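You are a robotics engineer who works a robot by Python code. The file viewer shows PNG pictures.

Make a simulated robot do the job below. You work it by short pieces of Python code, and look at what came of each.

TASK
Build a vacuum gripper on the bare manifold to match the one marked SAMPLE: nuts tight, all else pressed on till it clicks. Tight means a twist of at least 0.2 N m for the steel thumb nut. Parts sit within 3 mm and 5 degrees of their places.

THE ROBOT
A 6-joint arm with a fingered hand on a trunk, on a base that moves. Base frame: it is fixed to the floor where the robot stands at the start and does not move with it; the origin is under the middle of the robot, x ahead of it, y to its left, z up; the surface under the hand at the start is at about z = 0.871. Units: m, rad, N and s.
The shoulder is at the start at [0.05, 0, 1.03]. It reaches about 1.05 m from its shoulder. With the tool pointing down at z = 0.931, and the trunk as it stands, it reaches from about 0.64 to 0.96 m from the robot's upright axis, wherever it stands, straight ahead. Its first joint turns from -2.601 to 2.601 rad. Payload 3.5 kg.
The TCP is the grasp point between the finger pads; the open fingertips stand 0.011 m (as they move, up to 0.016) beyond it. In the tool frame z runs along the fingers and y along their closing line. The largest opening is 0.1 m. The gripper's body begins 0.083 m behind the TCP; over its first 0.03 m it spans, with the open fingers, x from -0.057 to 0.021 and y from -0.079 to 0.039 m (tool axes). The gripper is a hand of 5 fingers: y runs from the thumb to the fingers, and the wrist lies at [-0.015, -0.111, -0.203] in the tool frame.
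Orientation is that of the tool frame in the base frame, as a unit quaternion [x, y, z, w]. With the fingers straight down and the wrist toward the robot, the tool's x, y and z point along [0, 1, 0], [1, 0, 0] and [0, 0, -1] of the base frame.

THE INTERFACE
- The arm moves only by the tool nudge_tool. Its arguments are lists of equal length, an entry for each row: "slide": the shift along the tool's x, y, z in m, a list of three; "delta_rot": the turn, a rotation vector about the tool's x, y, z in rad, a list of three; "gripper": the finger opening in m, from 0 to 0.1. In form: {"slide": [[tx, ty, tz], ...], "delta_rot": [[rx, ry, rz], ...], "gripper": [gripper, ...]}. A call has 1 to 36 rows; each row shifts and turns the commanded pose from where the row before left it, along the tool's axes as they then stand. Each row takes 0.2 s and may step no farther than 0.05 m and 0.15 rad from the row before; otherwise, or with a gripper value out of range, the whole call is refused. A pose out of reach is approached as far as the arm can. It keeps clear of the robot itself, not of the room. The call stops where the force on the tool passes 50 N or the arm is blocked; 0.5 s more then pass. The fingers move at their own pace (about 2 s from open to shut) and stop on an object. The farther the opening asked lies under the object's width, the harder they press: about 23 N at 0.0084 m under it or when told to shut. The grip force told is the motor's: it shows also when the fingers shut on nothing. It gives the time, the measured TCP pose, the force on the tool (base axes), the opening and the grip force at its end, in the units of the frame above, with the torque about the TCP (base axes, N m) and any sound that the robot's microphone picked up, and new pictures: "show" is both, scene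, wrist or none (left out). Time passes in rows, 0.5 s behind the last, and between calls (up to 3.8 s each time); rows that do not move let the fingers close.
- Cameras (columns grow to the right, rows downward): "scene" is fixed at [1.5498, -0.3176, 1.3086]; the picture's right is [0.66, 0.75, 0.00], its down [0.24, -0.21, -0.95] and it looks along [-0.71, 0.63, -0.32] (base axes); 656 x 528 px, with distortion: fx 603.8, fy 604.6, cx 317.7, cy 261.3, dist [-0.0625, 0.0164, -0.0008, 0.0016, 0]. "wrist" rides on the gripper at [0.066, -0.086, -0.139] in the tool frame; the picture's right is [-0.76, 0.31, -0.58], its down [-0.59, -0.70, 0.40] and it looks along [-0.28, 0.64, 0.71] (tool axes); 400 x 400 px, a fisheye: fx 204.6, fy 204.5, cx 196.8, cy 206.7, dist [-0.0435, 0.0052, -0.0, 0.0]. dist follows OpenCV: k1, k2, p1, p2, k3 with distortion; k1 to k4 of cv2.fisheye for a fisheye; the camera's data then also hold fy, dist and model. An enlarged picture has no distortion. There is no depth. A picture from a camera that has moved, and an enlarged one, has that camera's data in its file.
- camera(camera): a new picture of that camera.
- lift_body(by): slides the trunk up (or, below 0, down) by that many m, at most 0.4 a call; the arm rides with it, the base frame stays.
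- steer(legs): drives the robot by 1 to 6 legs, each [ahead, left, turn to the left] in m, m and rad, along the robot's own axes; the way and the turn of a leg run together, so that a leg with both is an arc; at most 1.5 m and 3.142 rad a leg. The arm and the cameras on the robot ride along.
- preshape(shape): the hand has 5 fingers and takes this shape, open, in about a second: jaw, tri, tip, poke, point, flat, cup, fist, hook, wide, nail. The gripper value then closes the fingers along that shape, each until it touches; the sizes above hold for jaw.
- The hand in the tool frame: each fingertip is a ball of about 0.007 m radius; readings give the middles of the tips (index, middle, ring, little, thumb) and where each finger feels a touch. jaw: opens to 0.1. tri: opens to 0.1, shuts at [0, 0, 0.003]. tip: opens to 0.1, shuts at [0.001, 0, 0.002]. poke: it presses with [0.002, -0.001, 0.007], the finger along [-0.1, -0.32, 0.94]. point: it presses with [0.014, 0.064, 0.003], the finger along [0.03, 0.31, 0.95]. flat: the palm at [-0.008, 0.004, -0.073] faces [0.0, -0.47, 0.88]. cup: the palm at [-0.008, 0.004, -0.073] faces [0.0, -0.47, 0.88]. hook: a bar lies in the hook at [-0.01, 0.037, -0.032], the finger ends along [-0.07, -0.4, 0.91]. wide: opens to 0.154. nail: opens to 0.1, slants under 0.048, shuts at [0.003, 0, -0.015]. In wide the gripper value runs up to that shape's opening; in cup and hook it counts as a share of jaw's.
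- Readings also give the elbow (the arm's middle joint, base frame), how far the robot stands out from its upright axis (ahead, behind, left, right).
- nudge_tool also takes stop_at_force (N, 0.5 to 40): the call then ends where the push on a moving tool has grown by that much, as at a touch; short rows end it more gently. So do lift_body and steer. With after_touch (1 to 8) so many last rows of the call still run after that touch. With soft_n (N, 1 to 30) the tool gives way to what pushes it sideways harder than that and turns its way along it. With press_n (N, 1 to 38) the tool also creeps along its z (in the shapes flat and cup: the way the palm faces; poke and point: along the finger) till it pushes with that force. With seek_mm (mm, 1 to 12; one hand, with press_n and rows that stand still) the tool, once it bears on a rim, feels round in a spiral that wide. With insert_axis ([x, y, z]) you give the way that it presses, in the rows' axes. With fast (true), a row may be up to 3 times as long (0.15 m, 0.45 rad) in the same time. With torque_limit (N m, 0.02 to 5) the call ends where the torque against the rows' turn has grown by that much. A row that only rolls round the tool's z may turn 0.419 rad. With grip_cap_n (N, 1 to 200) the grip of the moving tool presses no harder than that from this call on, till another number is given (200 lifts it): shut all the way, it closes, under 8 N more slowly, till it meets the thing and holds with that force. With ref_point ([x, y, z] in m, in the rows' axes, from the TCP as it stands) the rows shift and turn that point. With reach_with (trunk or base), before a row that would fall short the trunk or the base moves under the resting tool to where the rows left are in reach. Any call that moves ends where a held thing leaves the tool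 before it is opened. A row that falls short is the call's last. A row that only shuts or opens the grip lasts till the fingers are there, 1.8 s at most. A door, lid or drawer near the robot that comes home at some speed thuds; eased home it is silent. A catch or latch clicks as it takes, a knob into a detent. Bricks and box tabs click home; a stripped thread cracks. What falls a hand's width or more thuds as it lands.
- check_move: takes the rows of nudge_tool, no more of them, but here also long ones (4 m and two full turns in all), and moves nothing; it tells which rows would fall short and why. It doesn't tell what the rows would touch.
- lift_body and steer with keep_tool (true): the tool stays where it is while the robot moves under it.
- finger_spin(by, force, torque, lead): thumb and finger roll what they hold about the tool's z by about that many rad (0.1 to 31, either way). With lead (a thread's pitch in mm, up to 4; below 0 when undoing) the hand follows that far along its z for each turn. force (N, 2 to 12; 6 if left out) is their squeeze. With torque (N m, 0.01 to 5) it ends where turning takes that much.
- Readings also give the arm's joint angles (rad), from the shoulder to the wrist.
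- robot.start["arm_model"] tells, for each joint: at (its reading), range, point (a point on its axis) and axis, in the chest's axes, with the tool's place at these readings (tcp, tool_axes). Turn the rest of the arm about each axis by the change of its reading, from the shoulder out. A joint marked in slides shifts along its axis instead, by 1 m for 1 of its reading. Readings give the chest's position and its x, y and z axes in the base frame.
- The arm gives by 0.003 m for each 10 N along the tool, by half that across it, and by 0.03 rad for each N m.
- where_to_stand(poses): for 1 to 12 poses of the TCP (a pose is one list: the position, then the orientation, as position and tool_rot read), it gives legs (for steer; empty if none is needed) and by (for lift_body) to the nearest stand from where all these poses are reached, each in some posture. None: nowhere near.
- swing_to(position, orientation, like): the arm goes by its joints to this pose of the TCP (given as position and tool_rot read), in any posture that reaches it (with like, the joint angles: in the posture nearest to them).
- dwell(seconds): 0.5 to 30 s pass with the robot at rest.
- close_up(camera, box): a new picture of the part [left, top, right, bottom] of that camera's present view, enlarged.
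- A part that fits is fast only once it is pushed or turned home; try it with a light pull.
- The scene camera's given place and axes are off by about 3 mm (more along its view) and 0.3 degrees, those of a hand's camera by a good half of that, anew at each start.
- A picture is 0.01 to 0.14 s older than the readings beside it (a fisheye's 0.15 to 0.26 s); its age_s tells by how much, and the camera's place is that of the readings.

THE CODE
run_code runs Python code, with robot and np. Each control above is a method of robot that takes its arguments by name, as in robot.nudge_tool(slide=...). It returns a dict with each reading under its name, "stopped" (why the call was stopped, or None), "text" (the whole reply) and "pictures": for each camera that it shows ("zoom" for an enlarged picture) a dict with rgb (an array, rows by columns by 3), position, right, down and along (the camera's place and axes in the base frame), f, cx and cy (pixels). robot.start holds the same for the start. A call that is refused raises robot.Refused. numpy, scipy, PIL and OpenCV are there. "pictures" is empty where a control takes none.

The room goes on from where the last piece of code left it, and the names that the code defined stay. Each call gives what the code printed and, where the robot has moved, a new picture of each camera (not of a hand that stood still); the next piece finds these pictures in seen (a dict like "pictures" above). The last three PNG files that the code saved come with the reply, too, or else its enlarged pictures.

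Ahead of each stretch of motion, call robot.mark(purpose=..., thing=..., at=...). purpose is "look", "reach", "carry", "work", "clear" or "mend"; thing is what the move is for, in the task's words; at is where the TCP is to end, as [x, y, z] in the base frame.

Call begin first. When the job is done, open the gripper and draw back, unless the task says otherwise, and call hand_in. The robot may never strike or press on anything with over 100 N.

Request:
begin()

```text
The code runs in /workdir/runs/start0.
clock: 0.0
position: [0.7424, 0.0317, 1.2191]
tool_rot: [0.707, 0.707, 0.0, 0.0]
ft_force: [0.9, 0.0, 0.3]
moment: [0.01, 0.04, 0.01]
opening: 0.0998
grasp_force: 0.1
shape: jaw
fingertips: [[0.0056, 0.0545, 0.0], [-0.0109, 0.0571, 0.0042], [-0.0279, 0.0577, -0.0001], [-0.0434, 0.0531, -0.0212], [0.0004, -0.0573, 0.003]]
joint angles: [-0.026, 2.166, 0.0, 0.222, -0.016, -1.52, 0.021]
elbow: [0.5483, 0.0125, 1.3656]
trunk travel left (down, up): [-0.525, 0.185]
robot x, y, heading: [0.0017, -0.0002, 0.003]
stands out: [0.814, 0.31, 0.31, 0.31]
chest position: [-0.0, 0.0007, 1.0298]
chest axes: [[1.0, 0.0, -0.0008], [0.0, 1.0, -0.0007], [0.0008, 0.0007, 1.0]]
at 0 s; pictures: scene, wrist
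```

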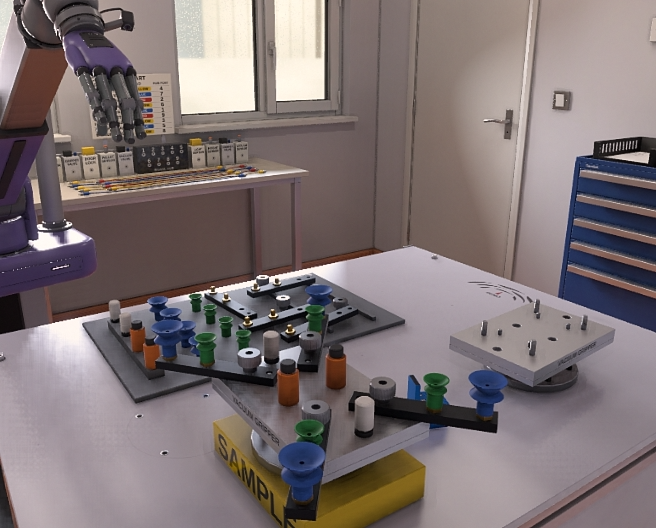

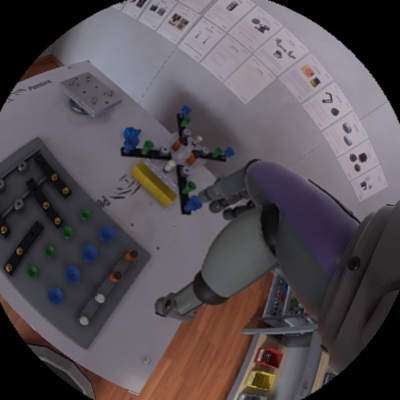

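```python
import pickle, cv2, json
from PIL import Image
s=robot.start
for k,v in s.items():
    if k!='pictures': print(k, v if k!='text' else '')
for c,p in s['pictures'].items():
    print(c,{k:v for k,v in p.items() if k!='rgb'})
Z={}
def zoom(cam,box,name):
    r=robot.close_up(camera=cam,box=box)
    p=r['pictures']['zoom']
    Z[name]=p
    Image.fromarray(p['rgb']).save(name+'.png')
    print(name,p['rgb'].shape,{k:v for k,v in p.items() if k!='rgb'})
    return p
zoom('scene',[140,300,520,528],'s_sample')
zoom('scene',[440,280,630,410],'s_man')
zoom('scene',[70,260,410,420],'s_tray')
```

```text
stopped None
text 
clock 0.0
position [0.7424, 0.0317, 1.2191]
tool_rot [0.707, 0.707, 0.0, 0.0]
ft_force [0.9, 0.0, 0.3]
moment [0.01, 0.04, 0.01]
opening 0.0998
grasp_force 0.1
shape jaw
fingertips [[0.0056, 0.0545, 0.0], [-0.0109, 0.0571, 0.0042], [-0.0279, 0.0577, -0.0001], [-0.0434, 0.0531, -0.0212], [0.0004, -0.0573, 0.003]]
joint angles [-0.026, 2.166, 0.0, 0.222, -0.016, -1.52, 0.021]
elbow [0.5483, 0.0125, 1.3656]
trunk travel left (down, up) [-0.525, 0.185]
robot x, y, heading [0.0017, -0.0002, 0.003]
stands out [0.814, 0.31, 0.31, 0.31]
chest position [-0.0, 0.0007, 1.0298]
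chest axes [[1.0, 0.0, -0.0008], [0.0, 1.0, -0.0007], [0.0008, 0.0007, 1.0]]
arm_model {'at': [-0.02618, 2.16508, 0.0, 0.22131, -0.01571, -1.51948, 0.02164], 'range': [[-2.56563, 2.56563], [0.66323, 2.40855], [0.0, 0.0], [0.0, 0.33161], [-2.86234, 2.86234], [-2.00713, 2.00713], [-3.00197, 3.00197]], 'point': [[0.0492, -0.0006, -0.1296], [0.0491, -0.0007, 0.0004], [0.3471, 0.0069, 0.2022], [0.5469, 0.0121, 0.3375], [0.5469, 0.0121, 0.3375], [0.6297, 0.0142, 0.3936], [0.6689, 0.0143, 0.3417]], 'axis': [[0.0008, 0.0007, -1.0], [0.0262, -0.9997, -0.0007], [0.0, 0.0, 0.0], [0.8278, 0.0213, 0.5607], [0.8278, 0.0213, 0.5607], [0.0174, -0.9998, 0.0123], [0.6025, 0.0006, -0.7981]], 'slides': [False, False, False, True, False, False, False], 'tcp': [0.7411, 0.0294, 0.1908], 'tool_axes': [[-0.0001, 1.0, 0.0007], [1.0, 0.0001, 0.0009], [0.0009, 0.0007, -1.0]]}
scene {'position': array([ 1.5498, -0.3176,  1.3086]), 'right': array([0.6642, 0.7476, 0.    ]), 'down': array([ 0.2367, -0.2103, -0.9486]), 'along': array([-0.7091,  0.63  , -0.3166]), 'f': 603.8, 'cx': 317.7, 'cy': 261.3, 'fy': 604.6, 'dist': array([-0.0625,  0.0164, -0.0008,  0.0016,  0.    ]), 'model': 'radial', 'age_s': 0.102}
wrist {'position': array([0.6568, 0.097 , 1.3585]), 'right': array([ 0.3076, -0.7557,  0.5781]), 'down': array([-0.7031, -0.5899, -0.397 ]), 'along': array([ 0.641 , -0.2843, -0.7129]), 'f': 204.6, 'cx': 196.8, 'cy': 206.7, 'fy': 204.5, 'dist': array([-0.0435,  0.0052, -0.    ,  0.    ]), 'model': 'fisheye', 'age_s': 0.208}
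s_sample (527, 656, 3) {'position': array([ 1.5498, -0.3176,  1.3086]), 'right': array([0.6642, 0.7476, 0.    ]), 'down': array([ 0.2367, -0.2103, -0.9486]), 'along': array([-0.7091,  0.63  , -0.3166]), 'f': 1023.5, 'cx': 307.3, 'cy': 52.1, 'age_s': 0.102}
s_man (527, 656, 3) {'position': array([ 1.5498, -0.3176,  1.3086]), 'right': array([0.6642, 0.7476, 0.    ]), 'down': array([ 0.2367, -0.2103, -0.9486]), 'along': array([-0.7091,  0.63  , -0.3166]), 'f': 2029.1, 'cx': -411.7, 'cy': -22.4, 'age_s': 0.102}
s_tray (527, 656, 3) {'position': array([ 1.5498, -0.3176,  1.3086]), 'right': array([0.6642, 0.7476, 0.    ]), 'down': array([ 0.2367, -0.2103, -0.9486]), 'along': array([-0.7091,  0.63  , -0.3166]), 'f': 1148.8, 'cx': 479.4, 'cy': 111.5, 'age_s': 0.102}
at 0 s; pictures: s_sample.png, s_man.png, s_tray.png
```

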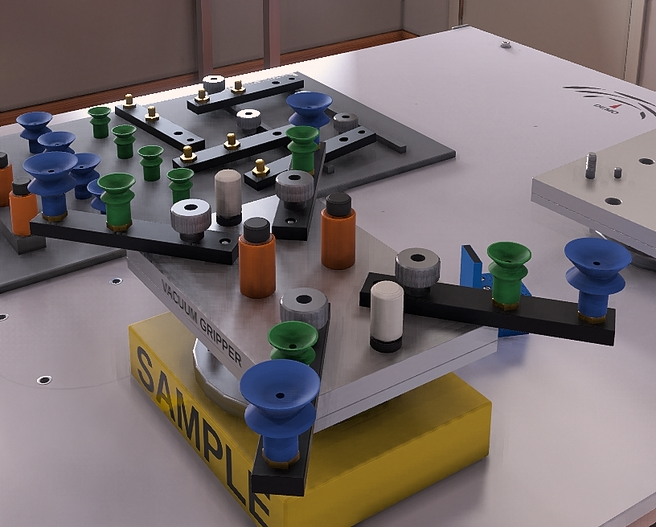

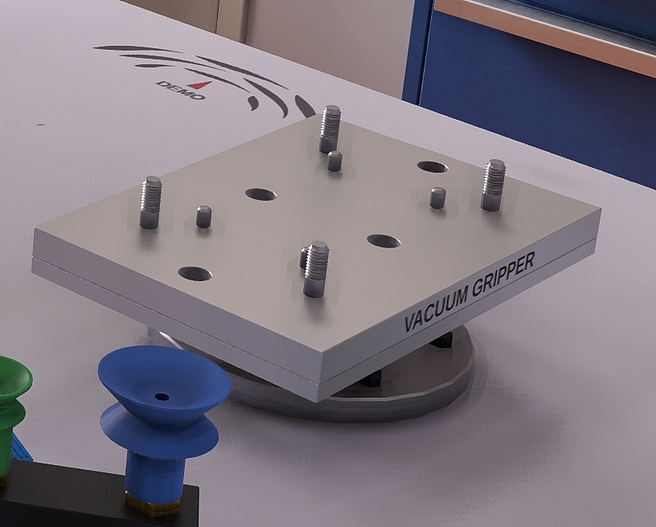

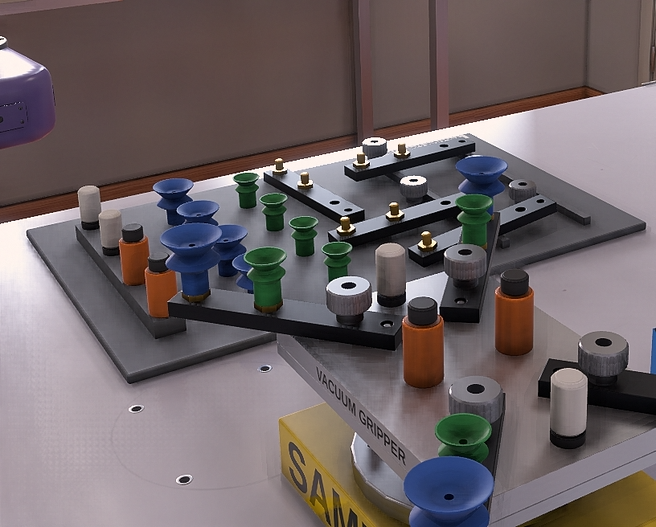

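```python
zoom('wrist',[110,95,250,235],'w_sample')
zoom('wrist',[45,55,135,145],'w_man')
zoom('wrist',[0,130,190,360],'w_tray')
```

```text
w_sample (400, 400, 3) {'position': array([0.6568, 0.097 , 1.3585]), 'right': array([ 0.3076, -0.7557,  0.5781]), 'down': array([-0.7031, -0.5899, -0.397 ]), 'along': array([ 0.641 , -0.2843, -0.7129]), 'f': 484.3, 'cx': 253.0, 'cy': 326.6, 'age_s': 0.208}
w_man (400, 400, 3) {'position': array([0.6568, 0.097 , 1.3585]), 'right': array([ 0.3076, -0.7557,  0.5781]), 'down': array([-0.7031, -0.5899, -0.397 ]), 'along': array([ 0.641 , -0.2843, -0.7129]), 'f': 377.5, 'cx': 522.5, 'cy': 522.2, 'age_s': 0.208}
w_tray (400, 400, 3) {'position': array([0.6568, 0.097 , 1.3585]), 'right': array([ 0.3076, -0.7557,  0.5781]), 'down': array([-0.7031, -0.5899, -0.397 ]), 'along': array([ 0.641 , -0.2843, -0.7129]), 'f': 141.7, 'cx': 303.6, 'cy': 96.0, 'age_s': 0.208}
at 0 s; pictures: w_sample.png, w_man.png, w_tray.png
```

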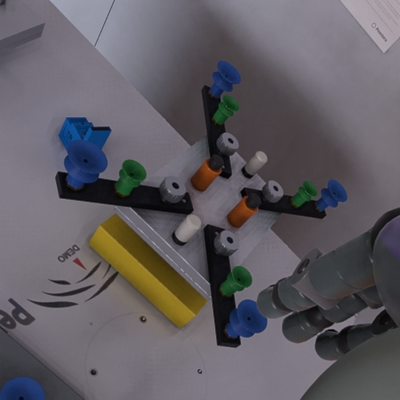

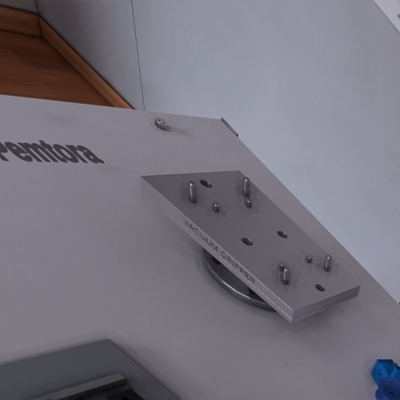

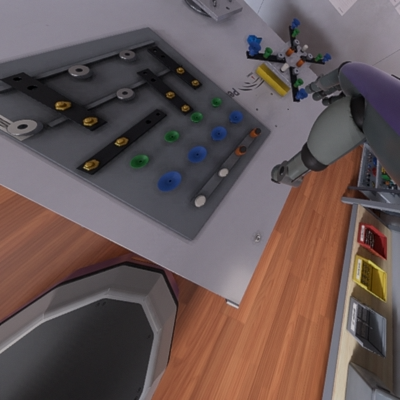

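```python
from scipy.spatial.transform import Rotation as Rot
from scipy.optimize import least_squares
np.set_printoptions(precision=4,suppress=True,linewidth=160)
def axes(p):
    M=np.array([p['right'],p['down'],p['along']],float)
    U,_,Vt=np.linalg.svd(M); return U@Vt
def proj(p,X):
    X=np.asarray(X,float); sh=X.shape[:-1]
    c=(X.reshape(-1,3)-np.array(p['position']))@axes(p).T
    m=p.get('model'); f=p['f']; fy=p.get('fy',f)
    if m=='fisheye':
        r=np.hypot(c[:,0],c[:,1]); th=np.arctan2(r,c[:,2]); k=p['dist']
        td=th*(1+k[0]*th**2+k[1]*th**4+k[2]*th**6+k[3]*th**8)
        x=c[:,0]/np.maximum(r,1e-12)*td; y=c[:,1]/np.maximum(r,1e-12)*td
    else:
        zz=np.where(c[:,2]>1e-6,c[:,2],1e-6)
        x=c[:,0]/zz; y=c[:,1]/zz
        if m=='radial':
            k1,k2,p1,p2,k3=p['dist']; r2=x*x+y*y; d=1+k1*r2+k2*r2**2+k3*r2**3
            x,y=x*d+2*p1*x*y+p2*(r2+2*x*x), y*d+p1*(r2+2*y*y)+2*p2*x*y
    return np.stack([f*x+p['cx'],fy*y+p['cy']],-1).reshape(sh+(2,))
def ray(p,uv):
    f=p['f']; fy=p.get('fy',f); m=p.get('model')
    x=(uv[0]-p['cx'])/f; y=(uv[1]-p['cy'])/fy
    if m=='fisheye':
        td=np.hypot(x,y); th=td; k=p['dist']
        for _ in range(20): th=td/(1+k[0]*th**2+k[1]*th**4+k[2]*th**6+k[3]*th**8)
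        c=np.array([x/td*np.sin(th),y/td*np.sin(th),np.cos(th)])
    elif m=='radial':
        K=np.array([[f,0,p['cx']],[0,fy,p['cy']],[0,0,1]])
        q=cv2.undistortPoints(np.array([[uv]],float),K,np.array(p['dist']))[0,0]; c=np.array([q[0],q[1],1])
    else: c=np.array([x,y,1.])
    d=axes(p).T@c; return np.array(p['position'],float),d/np.linalg.norm(d)
def atz(p,uv,z):
    o,d=ray(p,uv); return o+d*(z-o[2])/d[2]
def tri(obs):
    A=np.zeros((3,3)); b=np.zeros(3); rs=[]
    for p,uv in obs:
        o,d=ray(p,uv); P=np.eye(3)-np.outer(d,d); A+=P; b+=P@o; rs.append((o,P))
    X=np.linalg.solve(A,b); return X,[round(float(np.linalg.norm(P@(X-o)))*1000,2) for o,P in rs]
def zoom(cam,box,name,save=True):
    r=robot.close_up(camera=cam,box=[int(round(b)) for b in box])
    p=r['pictures']['zoom']; Z[name]=p
    if save: Image.fromarray(p['rgb']).save(name+'.png')
    return p
def show(p,name,sc=2,gam=0.7,grid=50,pts=None):
    im=p['rgb'] if isinstance(p,dict) else p
    im=(255*(im/255.)**gam).astype(np.uint8)
    im=cv2.resize(im,None,fx=sc,fy=sc,interpolation=cv2.INTER_CUBIC)
    if grid:
        for u in range(0,im.shape[1]//sc,grid):
            U=int((u+.5)*sc-.5); cv2.line(im,(U,0),(U,8),(255,255,0),1); cv2.putText(im,str(u),(U+2,18),0,0.4,(255,255,0),1)
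        for v in range(0,im.shape[0]//sc,grid):
            V=int((v+.5)*sc-.5); cv2.line(im,(0,V),(8,V),(255,255,0),1); cv2.putText(im,str(v),(10,V+4),0,0.4,(255,255,0),1)
    if pts is not None:
        for q in np.reshape(pts,(-1,2)):
            if np.all(np.abs(q)<1e4): cv2.drawMarker(im,(int(round((q[0]+.5)*sc-.5)),int(round((q[1]+.5)*sc-.5))),(255,0,0),cv2.MARKER_CROSS,7,1)
    Image.fromarray(im).save(name+'.png')
def ortho(ps,xr,yr,z,res=0.0005,name=None,gam=0.7,step=0.02):
    # picture: up = +x, left = +y
    xs=np.arange(xr[1],xr[0],-res); ys=np.arange(yr[1],yr[0],-res)
    X,Y=np.meshgrid(xs,ys,indexing='ij'); P=np.stack([X,Y,np.full_like(X,z)],-1)
    out=np.zeros(X.shape+(3,),np.uint8); best=np.full(X.shape,-1.)
    for p in ps:
        uv=proj(p,P).astype(np.float32); h,w=p['rgb'].shape[:2]
        im=cv2.remap(p['rgb'],uv[...,0],uv[...,1],cv2.INTER_CUBIC)
        m=np.minimum(np.minimum(uv[...,0],w-1-uv[...,0]),np.minimum(uv[...,1],h-1-uv[...,1]))
        k=(m>0)&(m>best); out[k]=im[k]; best[k]=m[k]
    out=(255*(out/255.)**gam).astype(np.uint8)
    if name:
        o=out.copy()
        for x in np.arange(np.ceil(xr[0]/step)*step,xr[1],step):
            v=int(round((xr[1]-x)/res)); cv2.line(o,(0,v),(8,v),(255,255,0),1); cv2.putText(o,'%.3f'%x,(10,v+4),0,0.35,(255,255,0),1)
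        for y in np.arange(np.ceil(yr[0]/step)*step,yr[1],step):
            u=int(round((yr[1]-y)/res)); cv2.line(o,(u,0),(u,8),(255,255,0),1); cv2.putText(o,'%.2f'%y,(u-12,20),0,0.35,(255,255,0),1)
        Image.fromarray(o).save(name+'.png')
    return out
W0=[]
for l in range(0,150,45):
    for t in range(130,330,45):
        try: W0.append(zoom('wrist',[l,t,l+66,t+66],'w0_%d_%d'%(l,t),False))
        except Exception as e: print(l,t,e)
ortho(W0,[0.52,0.92],[-0.15,0.40],0.88,name='o_tray')
p=Z['s_man'];q=Z['w_man']
for a,b in [((150,180),(283,265)),((317,244),(328,256)),((330,108),(192,183)),((495,162),(246,178)),((261,194),(247,241)),((383,241),(282,234)),((195,273),(320,287)),((432,166),(206,183))]:
    print(tri([(p,a),(q,b)]))
```

```text
(array([1.1155, 0.392 , 0.9541]), [2.99, 2.99])
(array([1.1964, 0.3839, 0.9544]), [1.08, 1.08])
(array([1.1255, 0.5205, 0.9543]), [1.32, 1.32])
(array([1.2057, 0.5158, 0.9548]), [1.43, 1.43])
(array([1.1323, 0.4539, 0.933 ]), [1.16, 1.16])
(array([1.1921, 0.4496, 0.9331]), [1.17, 1.17])
(array([1.1565, 0.3636, 0.9334]), [1.12, 1.12])
(array([1.1681, 0.5396, 0.9335]), [1.36, 1.36])
at 0 s; pictures: o_tray.png
```

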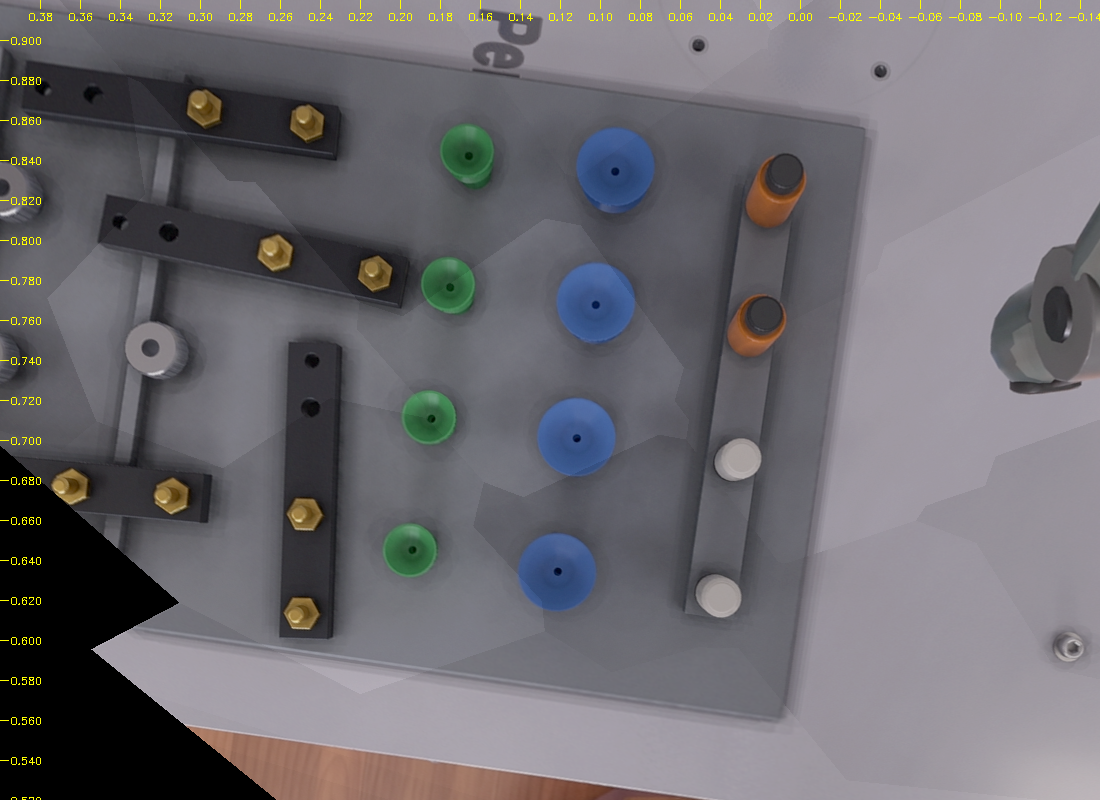

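```python
zoom('scene',[445,290,555,378],'sm1'); show(Z['sm1'],'sm1')
zoom('scene',[510,295,620,383],'sm2'); show(Z['sm2'],'sm2')
zoom('wrist',[58,62,124,128],'wm1'); show(Z['wm1'],'wm1',sc=3)
```

```text
at 0 s; pictures: sm1.png, sm2.png, wm1.png
```

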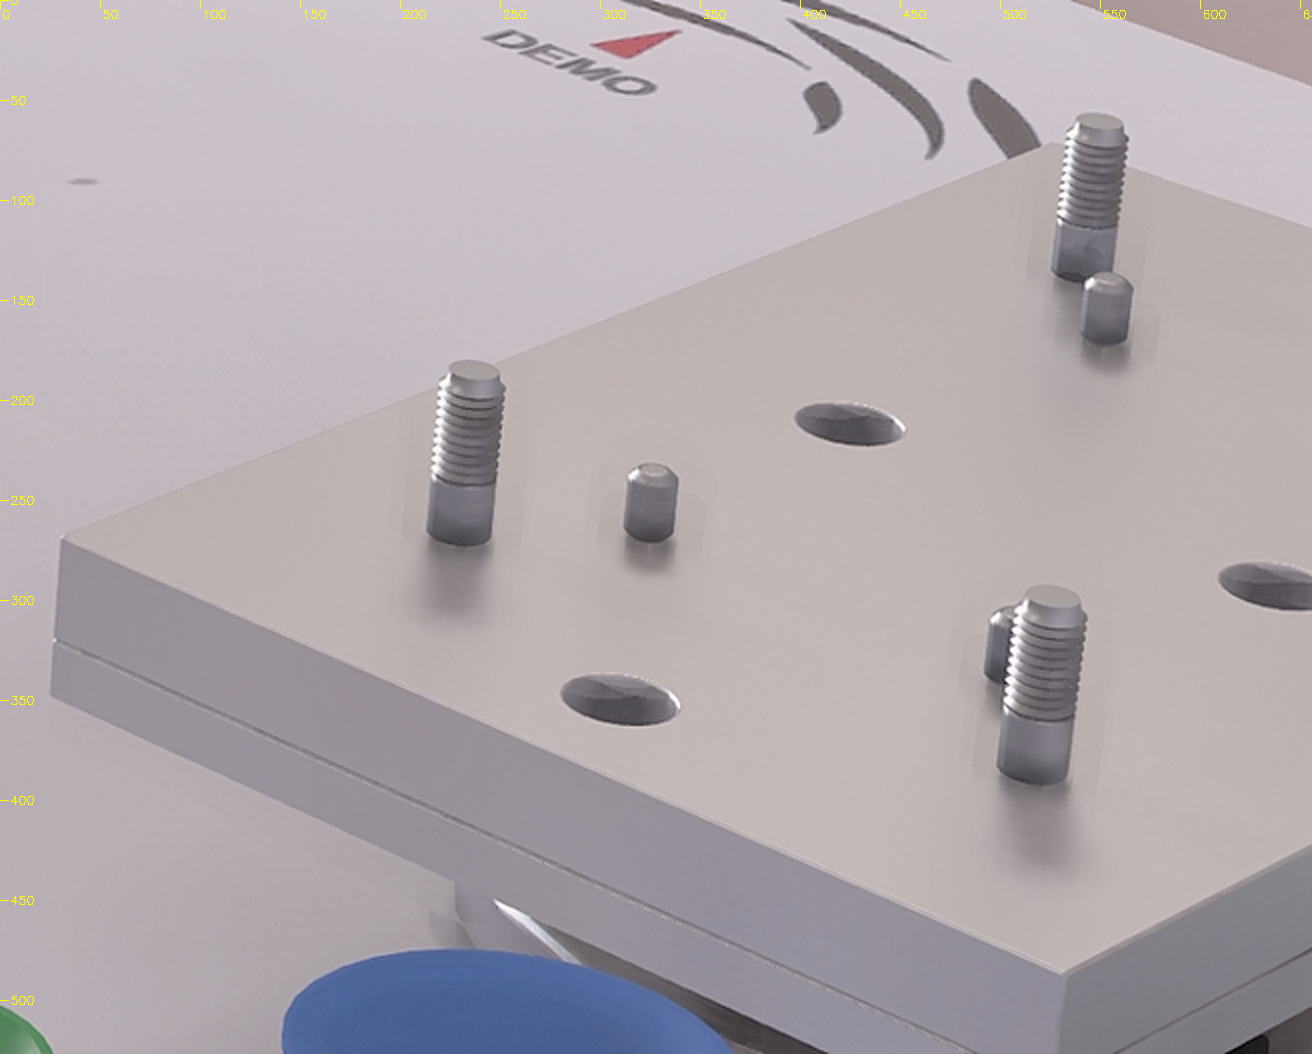

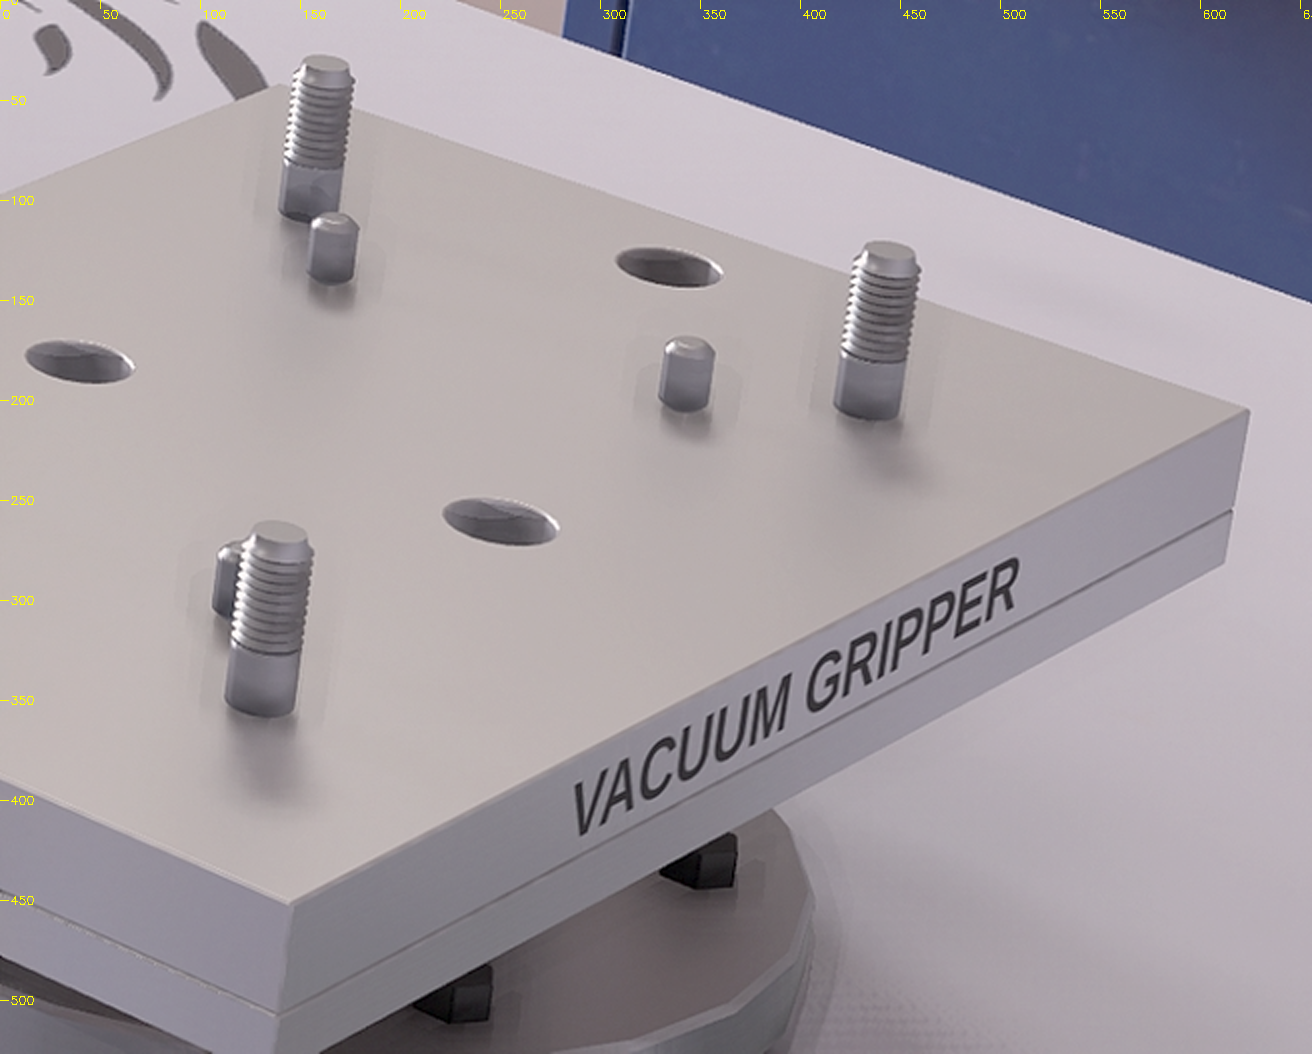

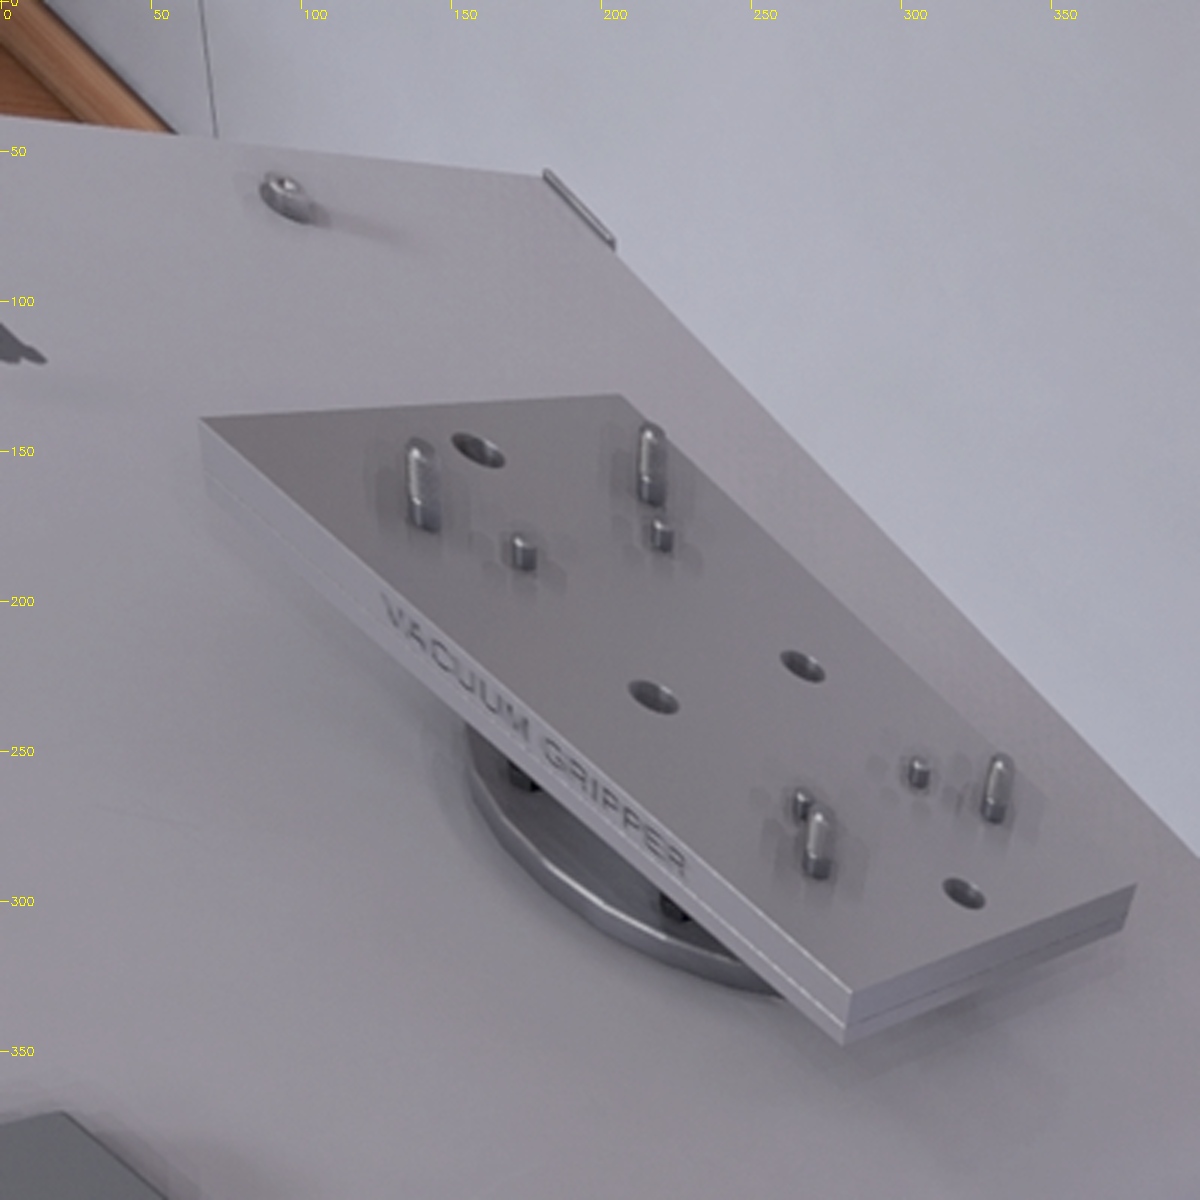

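```python
zoom('scene',[95,285,205,373],'st1'); show(Z['st1'],'st1')
zoom('scene',[185,268,295,356],'st2'); show(Z['st2'],'st2')
zoom('scene',[265,265,395,369],'st3'); show(Z['st3'],'st3')
```

```text
at 0 s; pictures: st1.png, st2.png, st3.png
```

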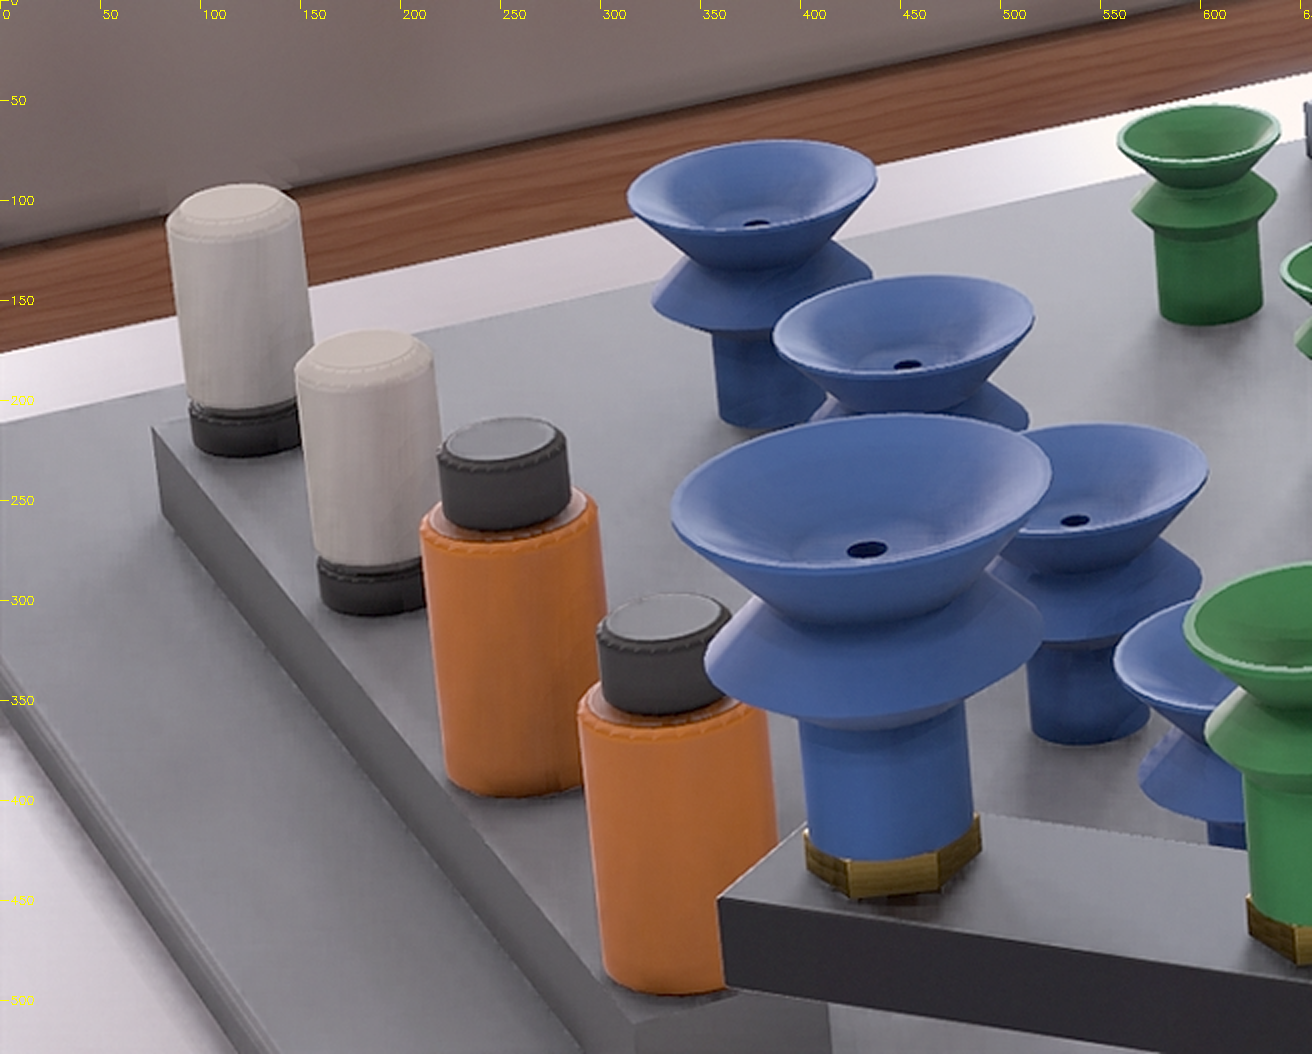

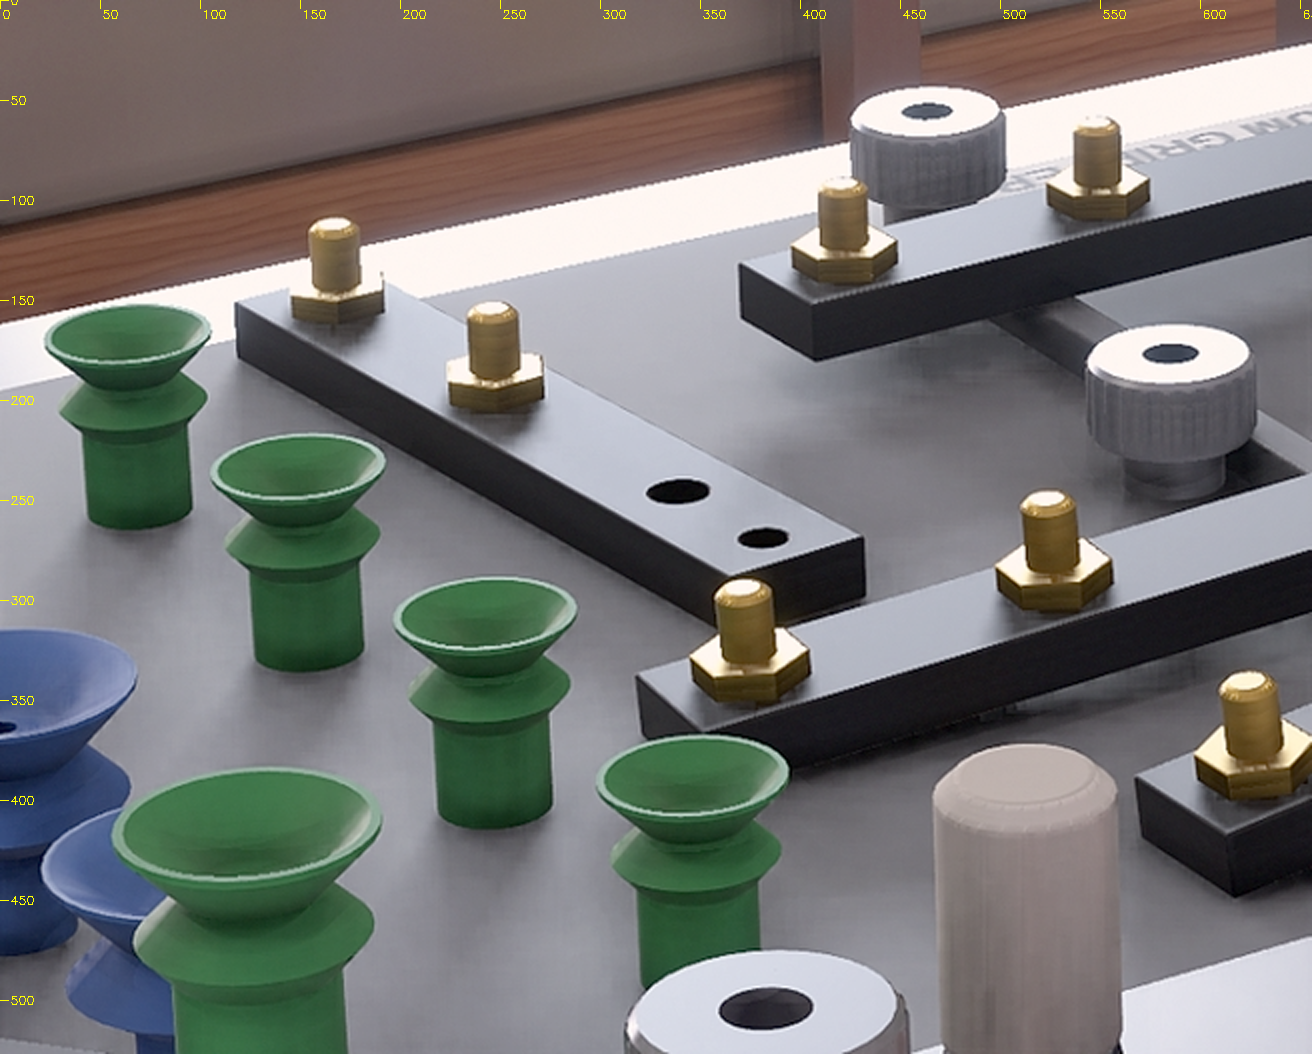

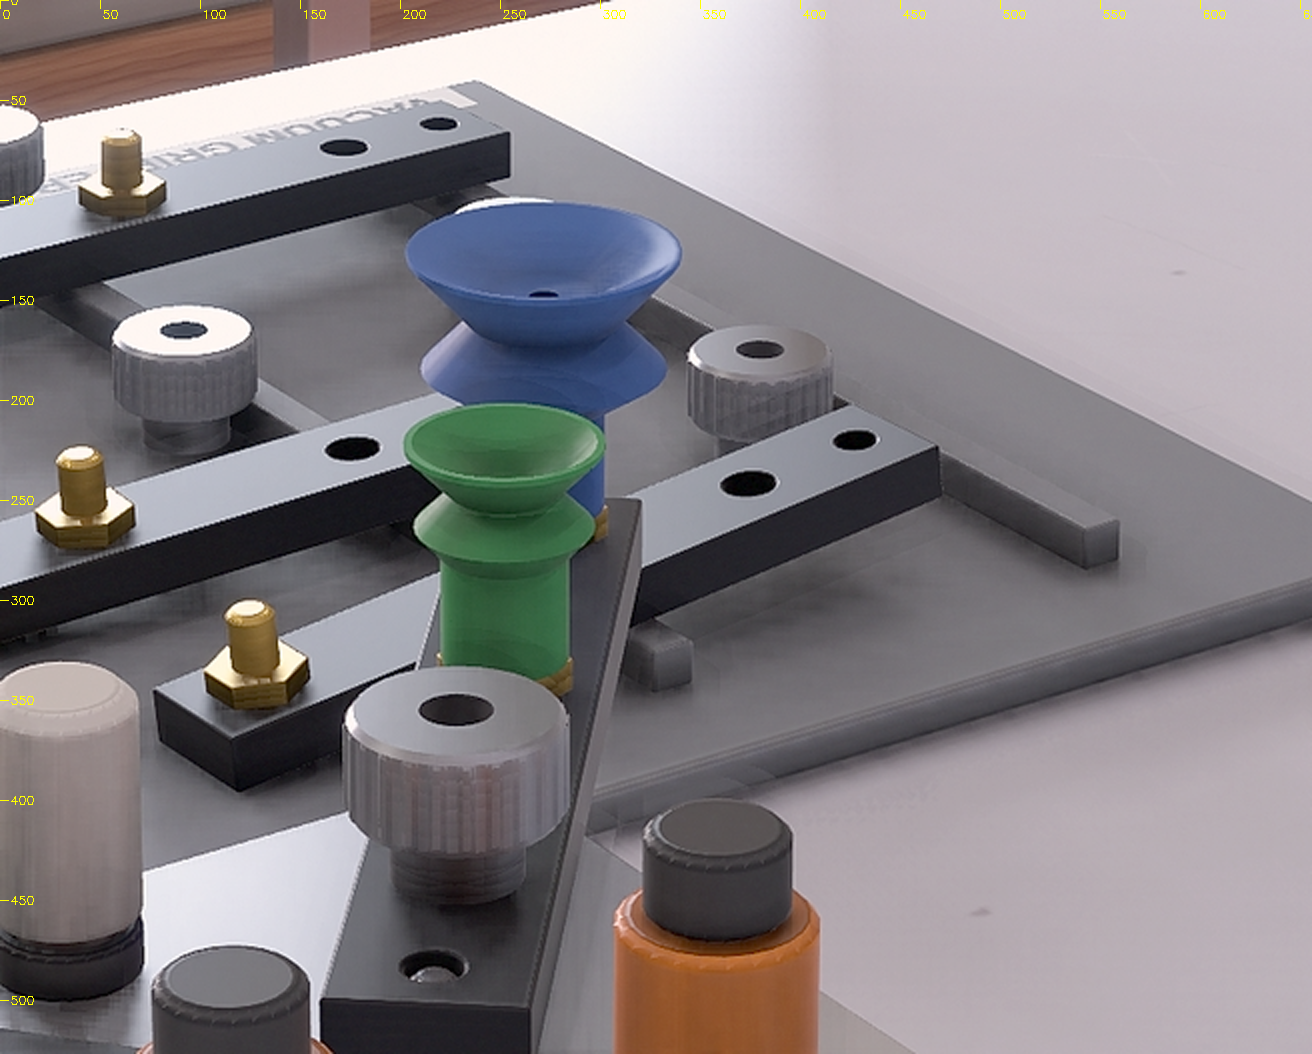

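```python
zoom('scene',[235,320,365,424],'ss1'); show(Z['ss1'],'ss1')
zoom('scene',[340,350,510,450],'ss2'); show(Z['ss2'],'ss2')
zoom('wrist',[150,120,220,190],'ws1'); show(Z['ws1'],'ws1',sc=3)
```

```text
at 0 s; pictures: ss1.png, ss2.png, ws1.png
```

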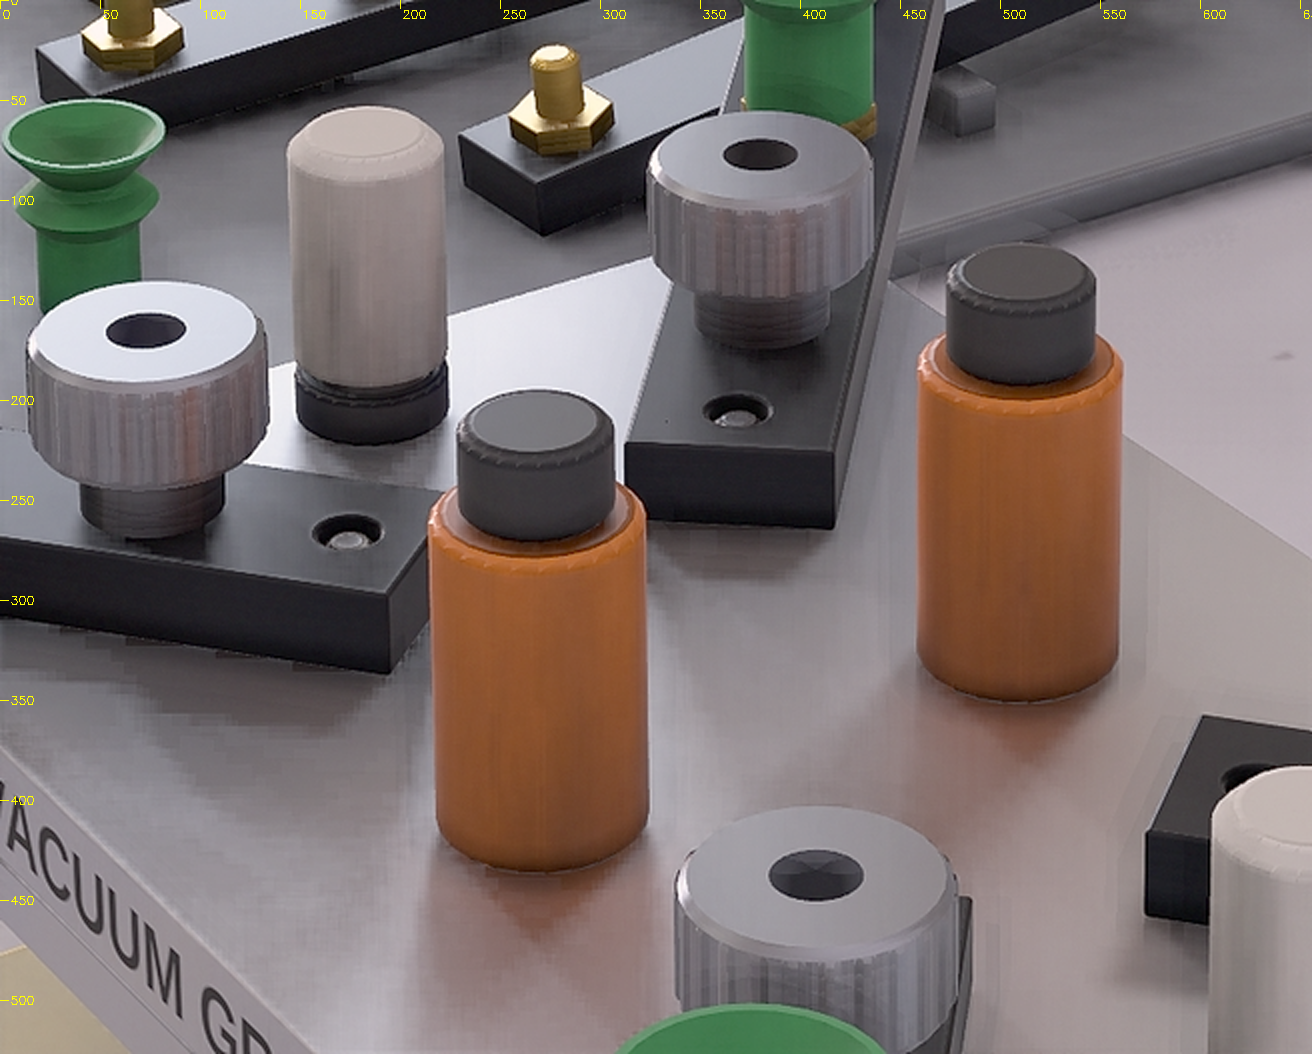

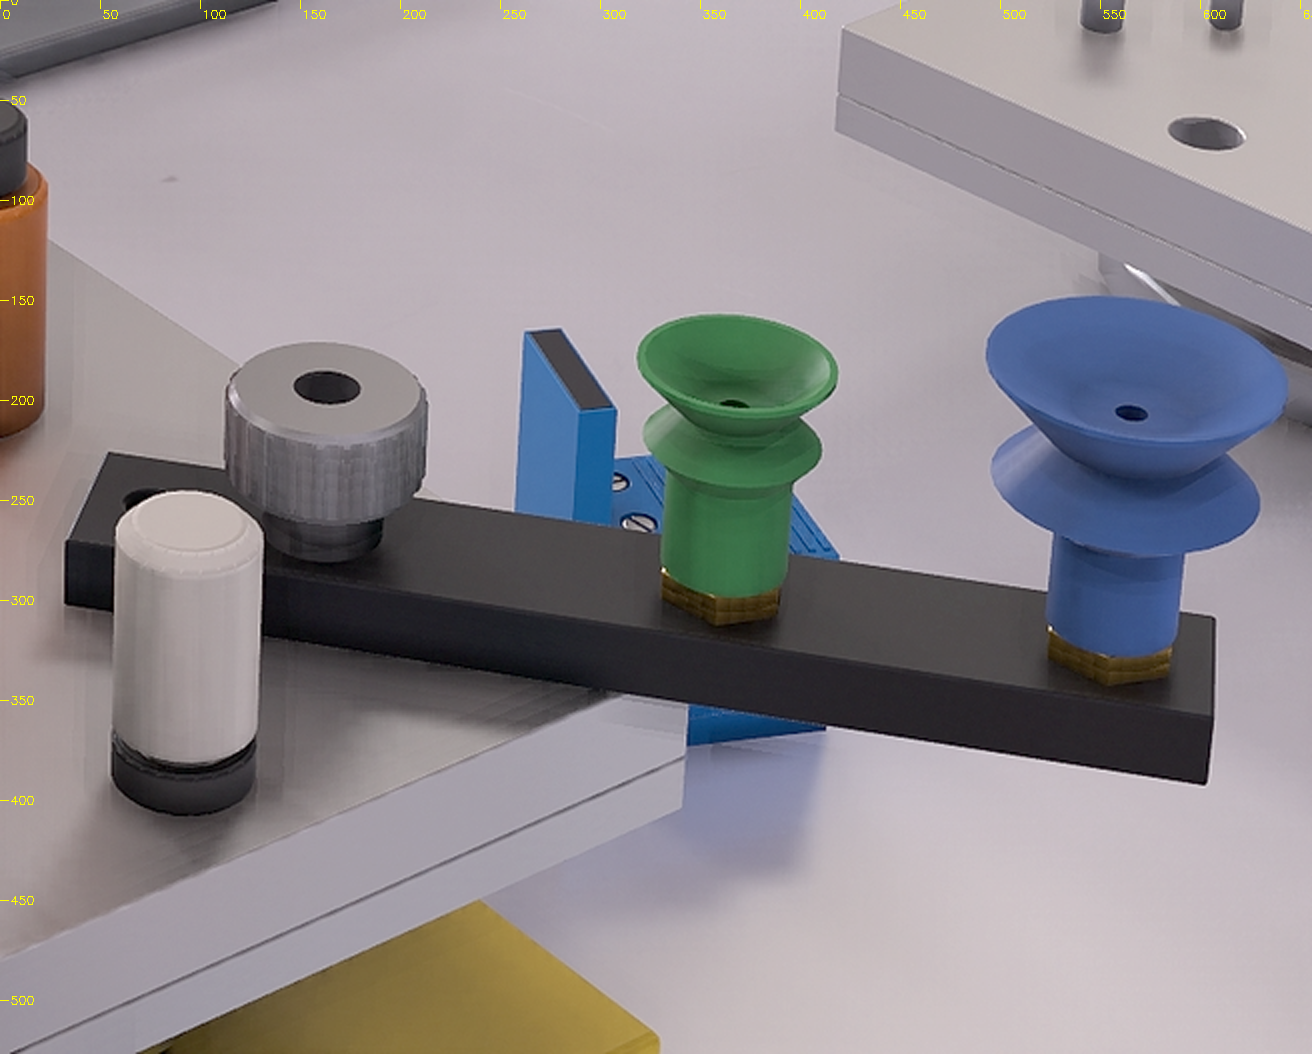

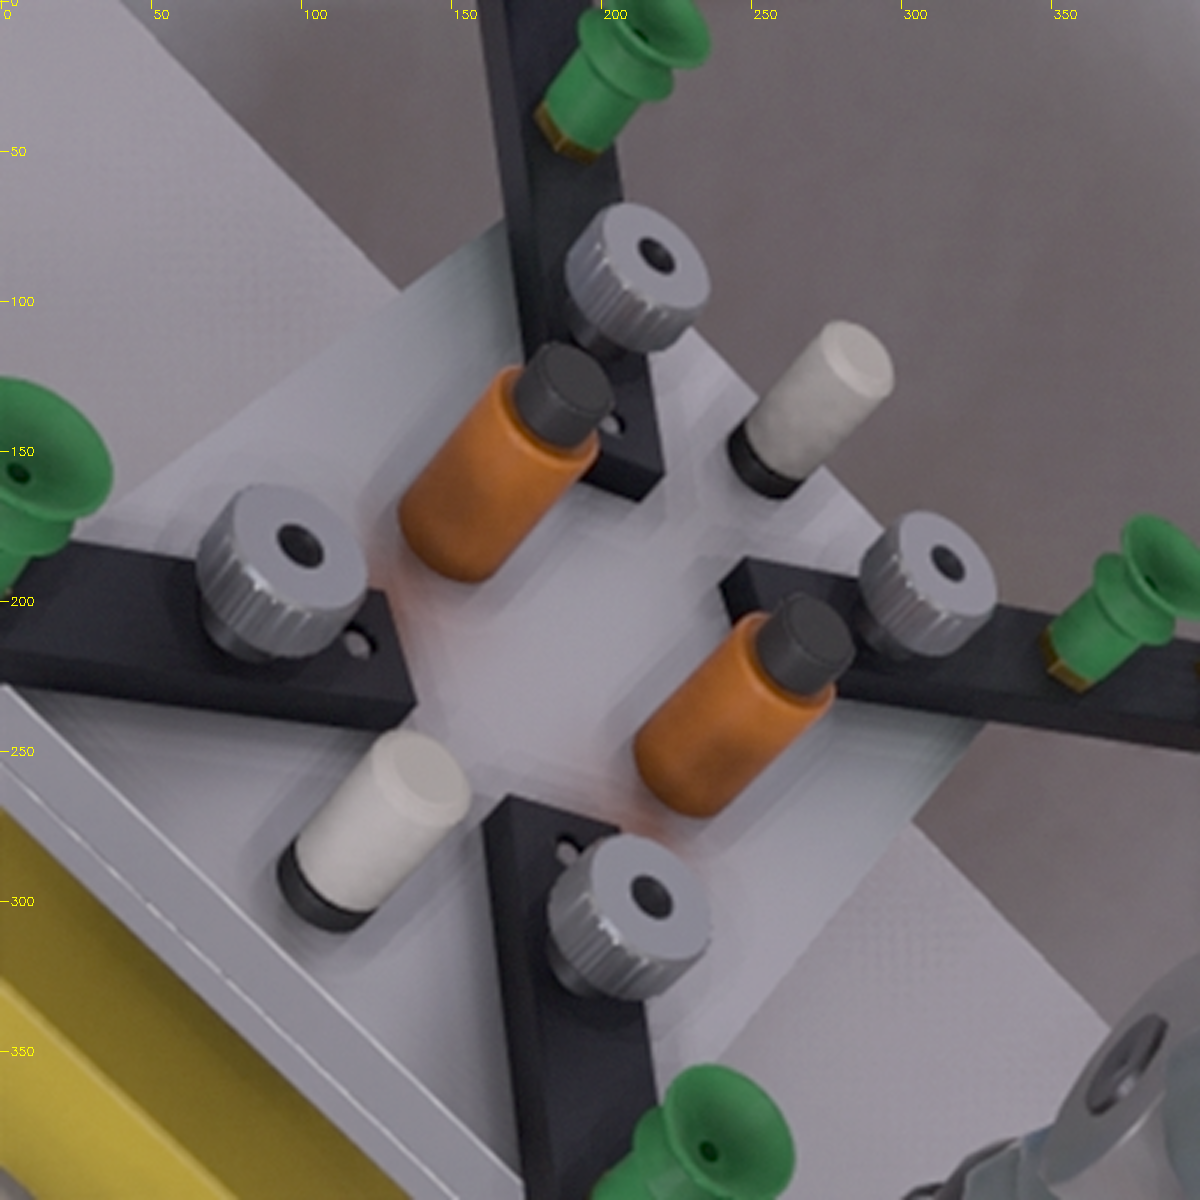

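```python
S0=robot.start['pictures']['scene']; Wf=robot.start['pictures']['wrist']
a=ortho([S0],[0.3,1.7],[-0.5,1.1],0.871,res=0.002,name='o1',step=0.1)
b=ortho([Wf],[0.3,1.7],[-0.5,1.1],0.871,res=0.002,name='o2',step=0.1)
show(S0,'S0')
```

```text
at 0 s; pictures: o1.png, o2.png, S0.png
```

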